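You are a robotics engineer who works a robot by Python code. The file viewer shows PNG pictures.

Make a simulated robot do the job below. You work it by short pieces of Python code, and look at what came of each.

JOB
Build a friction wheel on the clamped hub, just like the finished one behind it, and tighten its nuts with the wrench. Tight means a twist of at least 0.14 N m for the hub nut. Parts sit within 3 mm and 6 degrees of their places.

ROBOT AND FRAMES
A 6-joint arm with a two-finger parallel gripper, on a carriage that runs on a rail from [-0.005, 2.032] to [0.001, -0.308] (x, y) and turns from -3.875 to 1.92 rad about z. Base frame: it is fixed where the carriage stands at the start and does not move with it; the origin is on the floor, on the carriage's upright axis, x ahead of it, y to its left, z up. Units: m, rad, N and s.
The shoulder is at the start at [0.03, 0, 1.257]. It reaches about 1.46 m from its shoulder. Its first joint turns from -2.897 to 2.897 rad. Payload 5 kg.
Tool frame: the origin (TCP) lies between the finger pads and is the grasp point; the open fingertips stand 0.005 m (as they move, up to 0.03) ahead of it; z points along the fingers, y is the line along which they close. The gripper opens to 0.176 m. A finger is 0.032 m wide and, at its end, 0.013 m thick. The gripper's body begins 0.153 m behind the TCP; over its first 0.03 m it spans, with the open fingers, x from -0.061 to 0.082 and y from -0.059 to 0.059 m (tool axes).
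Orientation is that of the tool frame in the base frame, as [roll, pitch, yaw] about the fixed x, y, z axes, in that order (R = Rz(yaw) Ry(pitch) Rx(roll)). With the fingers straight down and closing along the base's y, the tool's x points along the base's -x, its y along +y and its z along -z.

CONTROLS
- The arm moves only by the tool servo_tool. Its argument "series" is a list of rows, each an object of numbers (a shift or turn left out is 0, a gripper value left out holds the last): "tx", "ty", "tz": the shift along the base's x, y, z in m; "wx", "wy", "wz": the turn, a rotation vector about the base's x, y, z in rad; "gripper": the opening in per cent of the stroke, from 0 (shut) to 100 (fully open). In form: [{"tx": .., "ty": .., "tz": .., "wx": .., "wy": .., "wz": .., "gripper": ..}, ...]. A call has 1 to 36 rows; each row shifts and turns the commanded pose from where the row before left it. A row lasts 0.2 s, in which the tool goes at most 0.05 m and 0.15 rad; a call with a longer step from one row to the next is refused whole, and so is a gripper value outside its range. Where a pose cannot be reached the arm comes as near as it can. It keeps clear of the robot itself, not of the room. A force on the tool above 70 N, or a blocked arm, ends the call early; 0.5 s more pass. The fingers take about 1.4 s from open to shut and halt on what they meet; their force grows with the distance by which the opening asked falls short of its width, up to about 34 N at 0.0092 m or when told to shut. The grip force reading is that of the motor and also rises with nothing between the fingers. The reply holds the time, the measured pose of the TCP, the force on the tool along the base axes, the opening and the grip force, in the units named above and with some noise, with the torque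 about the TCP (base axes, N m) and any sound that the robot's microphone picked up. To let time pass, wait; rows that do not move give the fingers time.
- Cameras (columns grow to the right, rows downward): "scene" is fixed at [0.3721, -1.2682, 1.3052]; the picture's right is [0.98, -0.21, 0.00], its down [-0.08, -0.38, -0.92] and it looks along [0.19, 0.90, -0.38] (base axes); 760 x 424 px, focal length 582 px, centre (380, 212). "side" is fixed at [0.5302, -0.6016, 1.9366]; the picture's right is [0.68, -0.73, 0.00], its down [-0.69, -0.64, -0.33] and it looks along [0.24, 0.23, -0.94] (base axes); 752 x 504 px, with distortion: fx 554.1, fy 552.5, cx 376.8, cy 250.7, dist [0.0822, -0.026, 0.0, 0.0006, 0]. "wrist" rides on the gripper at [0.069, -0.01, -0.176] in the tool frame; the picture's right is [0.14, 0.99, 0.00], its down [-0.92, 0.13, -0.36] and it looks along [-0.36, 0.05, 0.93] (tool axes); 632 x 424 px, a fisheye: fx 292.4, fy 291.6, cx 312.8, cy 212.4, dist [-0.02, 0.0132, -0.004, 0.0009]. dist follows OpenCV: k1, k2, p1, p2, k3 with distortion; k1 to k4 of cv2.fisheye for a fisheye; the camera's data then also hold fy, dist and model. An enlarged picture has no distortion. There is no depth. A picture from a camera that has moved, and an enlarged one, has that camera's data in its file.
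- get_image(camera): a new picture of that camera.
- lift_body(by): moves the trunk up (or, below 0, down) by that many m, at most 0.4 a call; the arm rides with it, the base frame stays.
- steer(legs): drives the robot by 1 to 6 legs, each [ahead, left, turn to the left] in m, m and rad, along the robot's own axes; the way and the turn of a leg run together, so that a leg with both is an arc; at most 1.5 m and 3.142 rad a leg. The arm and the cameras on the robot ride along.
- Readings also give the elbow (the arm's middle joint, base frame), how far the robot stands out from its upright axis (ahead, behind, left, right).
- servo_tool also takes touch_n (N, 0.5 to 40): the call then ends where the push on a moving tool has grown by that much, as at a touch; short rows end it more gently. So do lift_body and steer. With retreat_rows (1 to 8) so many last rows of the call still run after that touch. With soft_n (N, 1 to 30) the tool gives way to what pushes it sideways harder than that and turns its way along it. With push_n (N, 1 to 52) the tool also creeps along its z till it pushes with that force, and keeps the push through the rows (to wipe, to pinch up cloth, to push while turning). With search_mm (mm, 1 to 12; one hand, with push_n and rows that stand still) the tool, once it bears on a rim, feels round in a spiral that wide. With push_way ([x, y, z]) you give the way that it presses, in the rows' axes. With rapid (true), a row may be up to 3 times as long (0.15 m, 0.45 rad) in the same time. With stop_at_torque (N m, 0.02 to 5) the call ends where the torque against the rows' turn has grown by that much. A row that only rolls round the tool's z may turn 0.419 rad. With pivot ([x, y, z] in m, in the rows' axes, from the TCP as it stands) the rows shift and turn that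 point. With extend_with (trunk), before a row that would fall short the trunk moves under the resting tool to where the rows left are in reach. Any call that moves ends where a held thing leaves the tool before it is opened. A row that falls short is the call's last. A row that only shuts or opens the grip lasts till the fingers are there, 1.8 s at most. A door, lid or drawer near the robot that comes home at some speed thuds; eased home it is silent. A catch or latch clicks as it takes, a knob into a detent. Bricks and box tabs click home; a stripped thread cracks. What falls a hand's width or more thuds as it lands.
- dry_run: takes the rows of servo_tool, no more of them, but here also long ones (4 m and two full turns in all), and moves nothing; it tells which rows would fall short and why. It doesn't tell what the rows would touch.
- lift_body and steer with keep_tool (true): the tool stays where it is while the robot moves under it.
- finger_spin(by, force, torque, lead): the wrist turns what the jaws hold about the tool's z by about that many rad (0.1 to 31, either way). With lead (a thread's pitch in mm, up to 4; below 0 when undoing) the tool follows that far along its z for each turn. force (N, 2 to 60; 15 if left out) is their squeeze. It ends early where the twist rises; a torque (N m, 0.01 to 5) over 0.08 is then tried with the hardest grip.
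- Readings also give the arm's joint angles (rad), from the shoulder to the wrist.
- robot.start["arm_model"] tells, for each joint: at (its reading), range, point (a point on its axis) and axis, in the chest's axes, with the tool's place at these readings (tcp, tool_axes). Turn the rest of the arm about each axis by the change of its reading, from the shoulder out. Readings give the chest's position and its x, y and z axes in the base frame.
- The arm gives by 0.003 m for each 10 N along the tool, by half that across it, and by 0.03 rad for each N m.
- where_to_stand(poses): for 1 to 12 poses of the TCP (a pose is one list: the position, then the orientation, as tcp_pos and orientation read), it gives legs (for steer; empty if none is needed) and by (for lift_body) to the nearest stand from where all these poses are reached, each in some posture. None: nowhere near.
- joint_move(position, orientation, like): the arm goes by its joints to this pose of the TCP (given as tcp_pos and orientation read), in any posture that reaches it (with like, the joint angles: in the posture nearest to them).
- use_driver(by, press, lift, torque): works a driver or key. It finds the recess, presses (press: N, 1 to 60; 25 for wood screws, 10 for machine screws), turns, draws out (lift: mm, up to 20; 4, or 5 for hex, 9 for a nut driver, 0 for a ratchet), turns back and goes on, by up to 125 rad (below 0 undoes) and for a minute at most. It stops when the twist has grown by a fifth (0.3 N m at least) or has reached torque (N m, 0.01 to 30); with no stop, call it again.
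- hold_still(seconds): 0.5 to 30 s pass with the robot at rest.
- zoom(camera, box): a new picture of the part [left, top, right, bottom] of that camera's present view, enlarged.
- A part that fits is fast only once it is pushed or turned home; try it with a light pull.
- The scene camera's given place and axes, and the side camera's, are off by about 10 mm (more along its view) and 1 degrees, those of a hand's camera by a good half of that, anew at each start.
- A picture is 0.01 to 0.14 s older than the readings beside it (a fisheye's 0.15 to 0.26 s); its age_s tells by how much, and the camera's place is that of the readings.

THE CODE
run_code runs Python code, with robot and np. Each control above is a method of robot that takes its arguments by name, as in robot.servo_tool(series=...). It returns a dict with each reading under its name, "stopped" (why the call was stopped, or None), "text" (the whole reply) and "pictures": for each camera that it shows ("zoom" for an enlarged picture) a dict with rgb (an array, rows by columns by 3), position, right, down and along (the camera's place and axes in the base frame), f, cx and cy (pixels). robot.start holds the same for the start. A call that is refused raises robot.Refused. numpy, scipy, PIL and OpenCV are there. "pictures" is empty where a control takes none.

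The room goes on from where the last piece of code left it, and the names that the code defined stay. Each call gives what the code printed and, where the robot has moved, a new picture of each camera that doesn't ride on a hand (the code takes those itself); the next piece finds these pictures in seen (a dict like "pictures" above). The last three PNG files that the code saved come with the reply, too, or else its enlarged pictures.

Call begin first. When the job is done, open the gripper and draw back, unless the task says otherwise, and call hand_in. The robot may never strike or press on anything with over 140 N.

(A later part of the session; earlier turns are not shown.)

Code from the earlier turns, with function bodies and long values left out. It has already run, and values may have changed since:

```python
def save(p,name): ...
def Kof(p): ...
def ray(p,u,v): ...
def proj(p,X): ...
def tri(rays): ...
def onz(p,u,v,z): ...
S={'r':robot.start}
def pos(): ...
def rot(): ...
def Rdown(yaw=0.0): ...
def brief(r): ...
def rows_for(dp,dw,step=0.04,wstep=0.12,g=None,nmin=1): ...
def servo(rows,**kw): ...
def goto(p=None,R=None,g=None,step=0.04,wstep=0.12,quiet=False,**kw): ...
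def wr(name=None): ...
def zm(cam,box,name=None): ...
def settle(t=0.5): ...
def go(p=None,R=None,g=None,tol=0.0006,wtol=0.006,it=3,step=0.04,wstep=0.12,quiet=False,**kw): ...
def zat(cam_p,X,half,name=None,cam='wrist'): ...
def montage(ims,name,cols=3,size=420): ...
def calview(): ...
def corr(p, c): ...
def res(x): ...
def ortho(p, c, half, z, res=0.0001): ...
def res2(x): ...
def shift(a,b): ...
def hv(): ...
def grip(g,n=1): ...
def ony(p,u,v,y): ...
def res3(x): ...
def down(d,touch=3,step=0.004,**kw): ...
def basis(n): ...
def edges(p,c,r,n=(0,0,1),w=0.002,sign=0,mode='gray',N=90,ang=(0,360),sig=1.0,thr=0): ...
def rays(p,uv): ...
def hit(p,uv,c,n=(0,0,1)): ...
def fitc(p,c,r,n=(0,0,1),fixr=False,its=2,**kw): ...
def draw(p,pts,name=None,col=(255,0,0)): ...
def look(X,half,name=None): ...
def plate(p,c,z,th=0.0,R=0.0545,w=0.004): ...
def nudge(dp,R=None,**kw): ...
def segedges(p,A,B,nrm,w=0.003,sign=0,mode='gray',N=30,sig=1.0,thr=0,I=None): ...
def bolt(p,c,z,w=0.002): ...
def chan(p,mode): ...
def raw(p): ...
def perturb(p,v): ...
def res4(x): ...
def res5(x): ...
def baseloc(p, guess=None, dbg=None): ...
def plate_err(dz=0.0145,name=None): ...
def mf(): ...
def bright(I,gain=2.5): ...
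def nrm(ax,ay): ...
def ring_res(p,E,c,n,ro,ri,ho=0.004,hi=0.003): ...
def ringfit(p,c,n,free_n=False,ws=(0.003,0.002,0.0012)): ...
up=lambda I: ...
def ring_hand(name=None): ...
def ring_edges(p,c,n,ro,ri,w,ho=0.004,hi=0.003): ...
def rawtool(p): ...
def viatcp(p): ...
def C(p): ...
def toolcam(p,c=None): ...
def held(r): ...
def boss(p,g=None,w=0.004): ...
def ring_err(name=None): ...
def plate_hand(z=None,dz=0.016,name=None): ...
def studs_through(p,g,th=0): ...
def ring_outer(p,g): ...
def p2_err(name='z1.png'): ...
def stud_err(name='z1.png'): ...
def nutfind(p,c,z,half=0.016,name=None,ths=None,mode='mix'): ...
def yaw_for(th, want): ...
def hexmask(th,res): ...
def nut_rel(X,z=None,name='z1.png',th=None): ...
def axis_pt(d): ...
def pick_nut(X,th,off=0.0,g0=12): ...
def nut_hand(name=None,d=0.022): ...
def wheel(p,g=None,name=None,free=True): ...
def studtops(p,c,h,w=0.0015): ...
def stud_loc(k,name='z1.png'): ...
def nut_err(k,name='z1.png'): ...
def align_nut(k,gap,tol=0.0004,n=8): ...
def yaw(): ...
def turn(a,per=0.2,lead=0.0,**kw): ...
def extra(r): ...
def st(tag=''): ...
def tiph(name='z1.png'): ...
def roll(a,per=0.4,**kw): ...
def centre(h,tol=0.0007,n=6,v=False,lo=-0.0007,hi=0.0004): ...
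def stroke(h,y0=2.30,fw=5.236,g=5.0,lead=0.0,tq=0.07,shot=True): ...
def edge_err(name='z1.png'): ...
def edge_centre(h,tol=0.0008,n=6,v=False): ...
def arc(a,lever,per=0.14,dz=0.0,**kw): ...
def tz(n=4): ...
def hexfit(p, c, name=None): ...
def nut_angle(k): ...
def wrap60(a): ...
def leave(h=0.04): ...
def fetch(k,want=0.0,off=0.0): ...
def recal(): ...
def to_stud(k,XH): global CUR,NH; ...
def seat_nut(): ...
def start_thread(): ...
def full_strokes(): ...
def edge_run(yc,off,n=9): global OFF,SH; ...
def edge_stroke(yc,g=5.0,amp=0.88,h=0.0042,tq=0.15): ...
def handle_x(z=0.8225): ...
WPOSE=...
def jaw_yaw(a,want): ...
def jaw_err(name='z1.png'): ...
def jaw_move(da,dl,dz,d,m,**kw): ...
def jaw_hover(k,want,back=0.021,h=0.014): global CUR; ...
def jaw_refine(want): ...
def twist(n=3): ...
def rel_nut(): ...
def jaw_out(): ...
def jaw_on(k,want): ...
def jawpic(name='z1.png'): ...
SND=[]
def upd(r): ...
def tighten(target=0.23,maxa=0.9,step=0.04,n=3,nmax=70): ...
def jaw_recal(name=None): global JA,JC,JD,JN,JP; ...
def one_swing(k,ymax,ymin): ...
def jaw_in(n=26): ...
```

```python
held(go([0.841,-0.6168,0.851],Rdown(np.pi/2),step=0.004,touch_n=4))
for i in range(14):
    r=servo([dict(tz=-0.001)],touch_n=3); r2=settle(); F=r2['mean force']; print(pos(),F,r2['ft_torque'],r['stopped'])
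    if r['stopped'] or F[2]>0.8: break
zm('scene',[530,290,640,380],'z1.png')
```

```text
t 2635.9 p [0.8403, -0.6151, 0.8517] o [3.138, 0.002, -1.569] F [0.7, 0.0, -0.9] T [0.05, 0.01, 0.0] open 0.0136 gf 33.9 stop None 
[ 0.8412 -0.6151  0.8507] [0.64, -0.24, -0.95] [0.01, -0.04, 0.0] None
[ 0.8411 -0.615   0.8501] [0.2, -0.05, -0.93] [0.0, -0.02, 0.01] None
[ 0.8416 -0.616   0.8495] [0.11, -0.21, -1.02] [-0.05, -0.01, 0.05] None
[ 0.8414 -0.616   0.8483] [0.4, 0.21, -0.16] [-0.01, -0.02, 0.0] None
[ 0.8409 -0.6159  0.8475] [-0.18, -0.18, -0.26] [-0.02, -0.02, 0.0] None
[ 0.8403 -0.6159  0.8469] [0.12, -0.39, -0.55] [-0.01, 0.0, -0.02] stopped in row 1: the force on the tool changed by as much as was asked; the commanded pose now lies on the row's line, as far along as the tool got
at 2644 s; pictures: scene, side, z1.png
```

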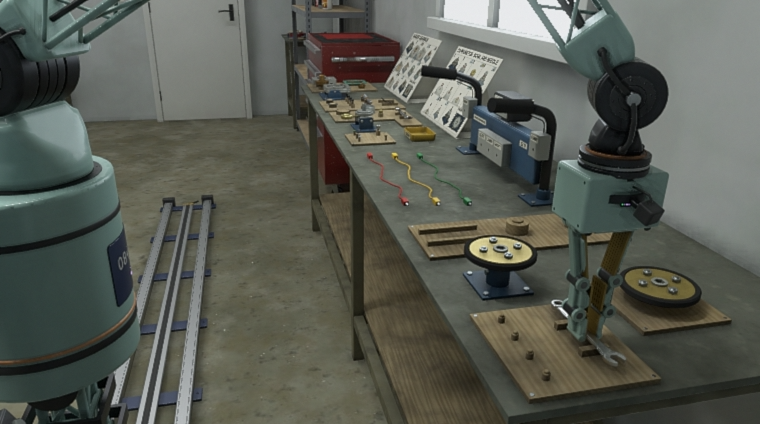

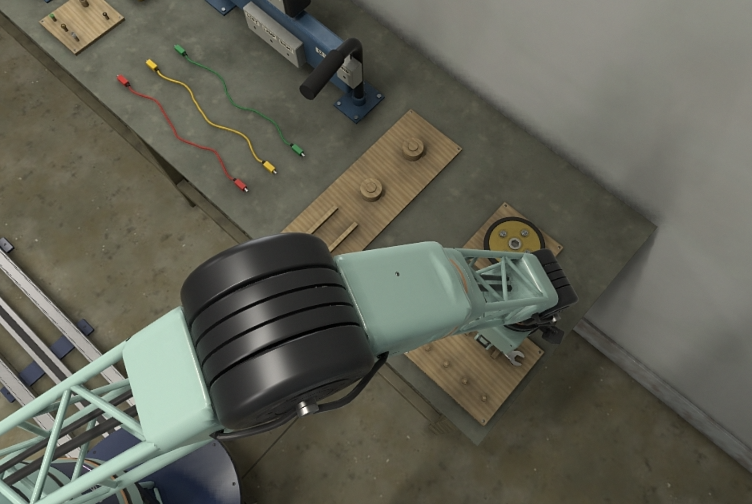

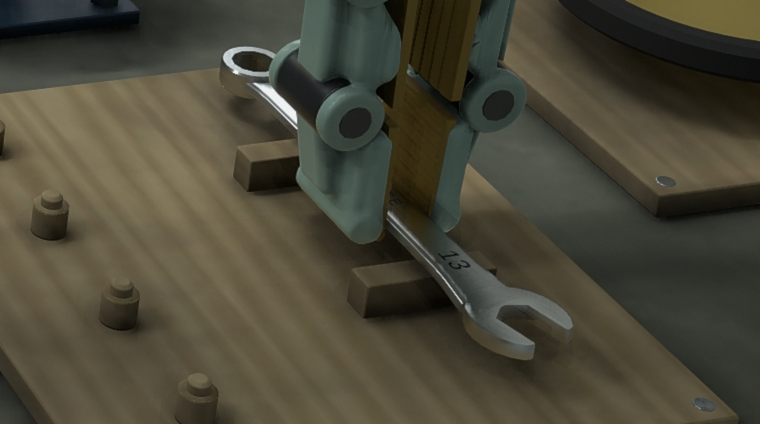

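```python
for i in range(10):
    r=servo([dict(tz=-0.0007)],touch_n=6); r2=settle(); F=r2['mean force']; print(pos(),F,r2['ft_torque'],r['stopped'])
    if F[2]>0.8: break
zm('scene',[530,290,640,380],'z1.png')
```

```text
[ 0.8403 -0.6159  0.8469] [-0.32, -0.12, -0.51] [0.01, 0.0, 0.0] None
[ 0.8403 -0.6159  0.8468] [-0.16, 0.07, 2.49] [0.08, 0.01, -0.02] None
at 2645 s; pictures: scene, side, z1.png
```

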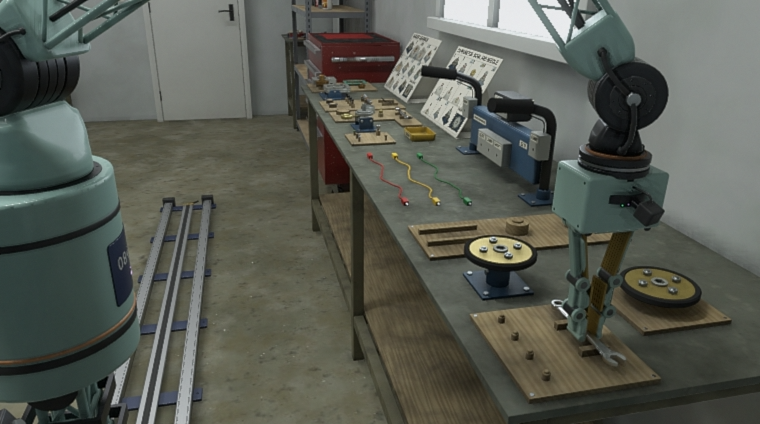

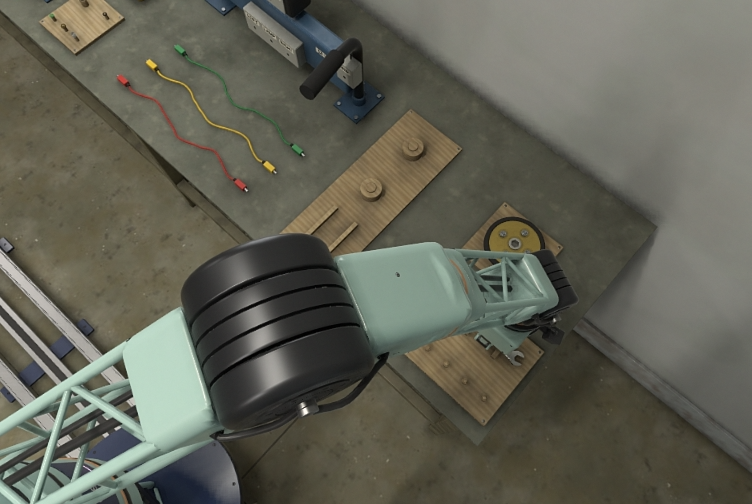

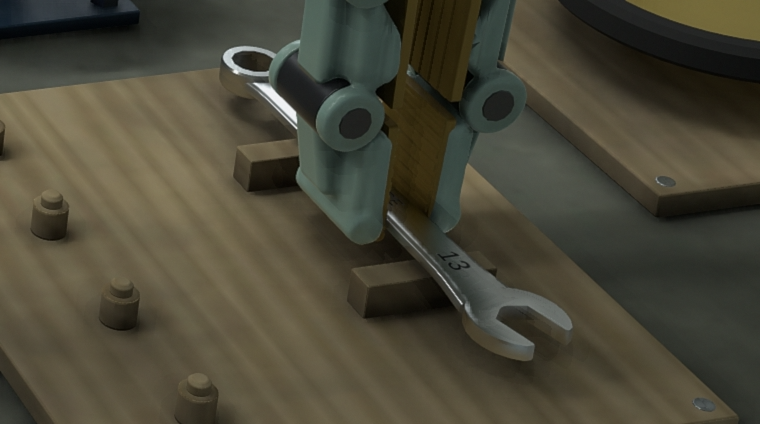

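```python
for g in (6,8,10,13,16):
    r=grip(g,2); print(g,r['opening'],r['gripper_force'],r['ft_force'],extra(r))
settle(); st(); zm('scene',[530,290,640,380],'z1.png')
held(servo([dict(tz=0.004)]*5+[dict(tz=0.015)]*5)); st(); zm('scene',[530,290,640,380],'z2.png')
```

```text
6 0.014 8.4 [-0.6, 0.2, -0.4] []
8 0.014 0.8 [1.0, -0.7, -0.2] []
10 0.0179 0.2 [0.8, 0.5, 0.0] []
13 0.0228 0.1 [-1.4, -0.4, 0.2] []
16 0.028 0.1 [0.9, 0.0, 0.4] []
 t 2649.4 yaw 1.58 [ 0.8403 -0.6158  0.8466] F [-0.18, -0.1, 0.05] T [0.01, 0.0, 0.03] op 0.028 gf 0.0 []
 t 2651.9 yaw 1.57 [ 0.8409 -0.6155  0.9401] F [-0.1, 0.6, -0.9] T [0.02, 0.02, 0.02] op 0.028 gf 0.0 []
at 2652 s; pictures: scene, side, z1.png, z2.png
```

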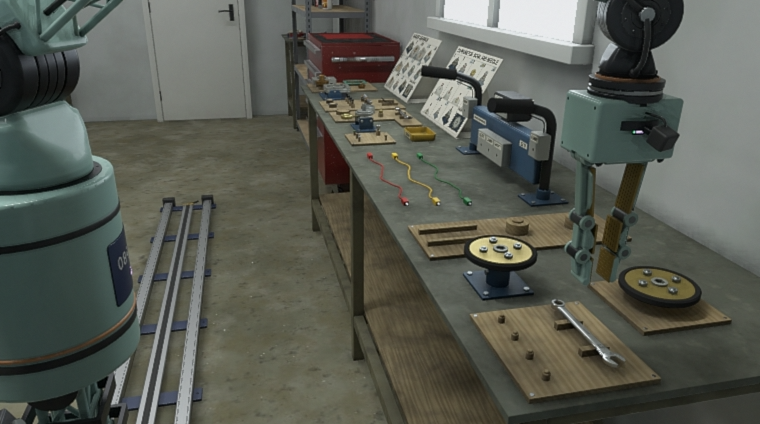

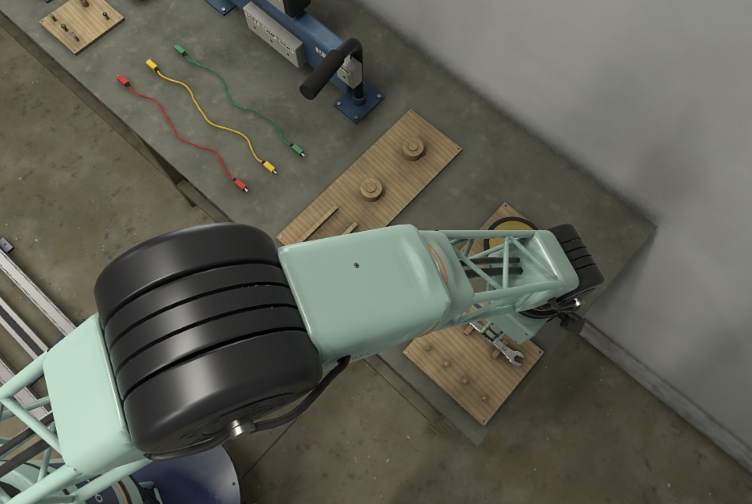

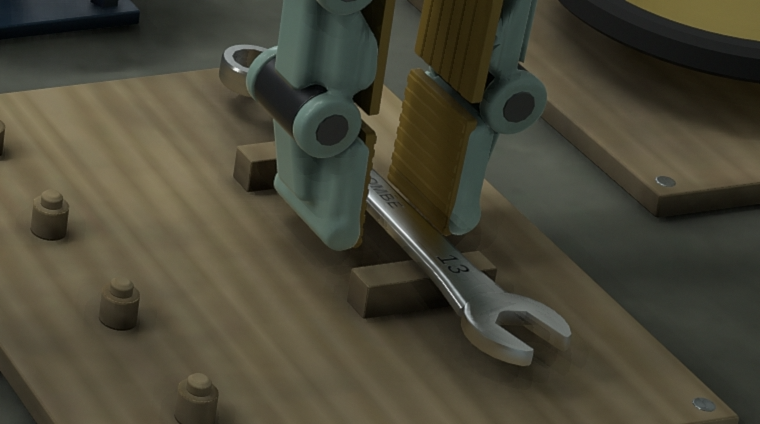

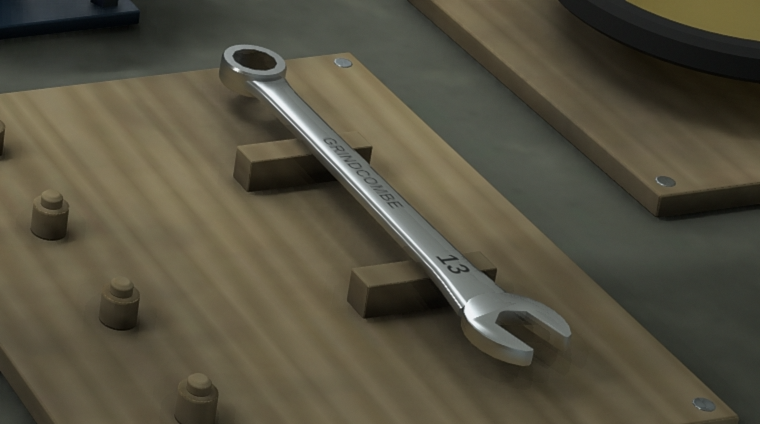

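```python
held(goto([0.84,-0.6155,1.02],step=0.025,quiet=True))
held(goto([0.62,-0.35,1.10],g=100,step=0.035,quiet=True)); grip(100,2); settle(2.0); st(); print(SND)
zm('scene',[450,215,555,300],'z1.png'); zm('scene',[605,245,715,325],'z2.png'); zm('side',[345,195,575,345],'z3.png')
```

```text
t 2658.1 yaw 1.57 [ 0.6193 -0.35    1.0993] F [-0.05, -0.19, -0.08] T [0.04, -0.03, 0.01] op 0.176 gf 0.0 []
[]
at 2658 s; pictures: scene, side, z1.png, z2.png, z3.png
```

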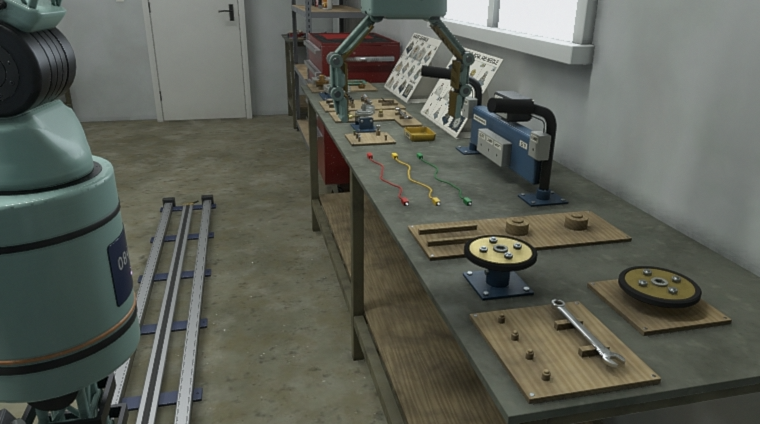

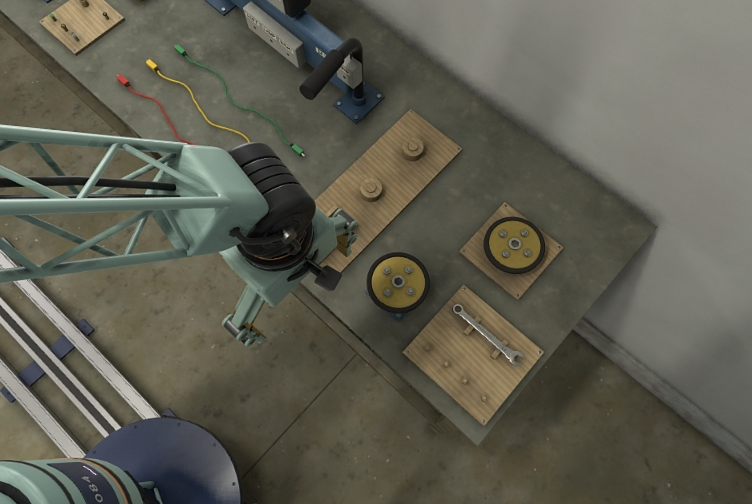

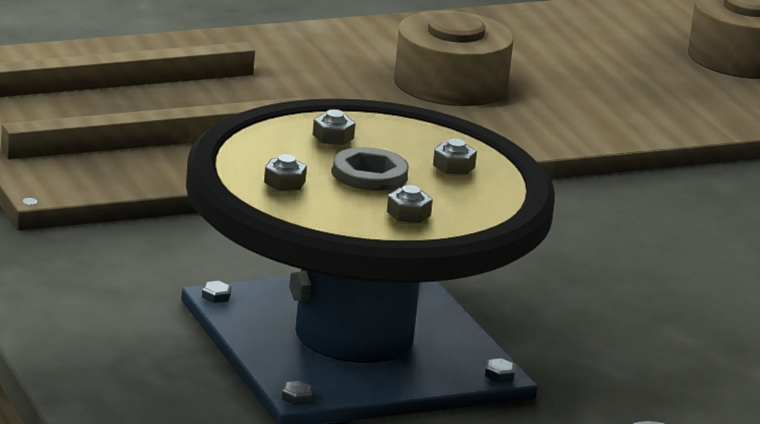

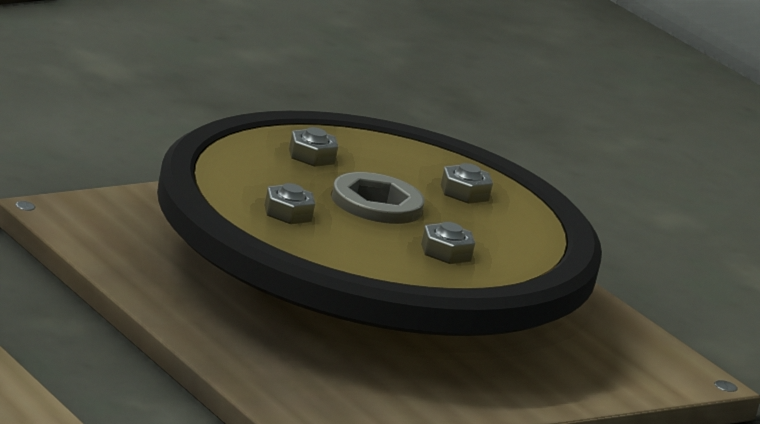

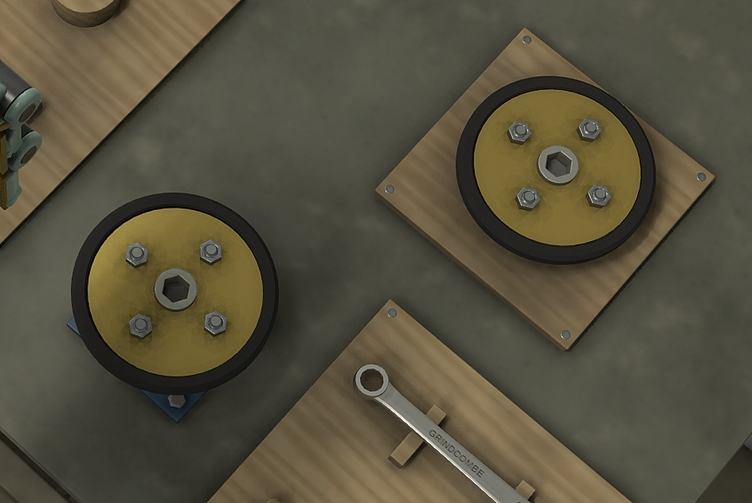

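Request:
hand_in()

```text
Handed in.
```

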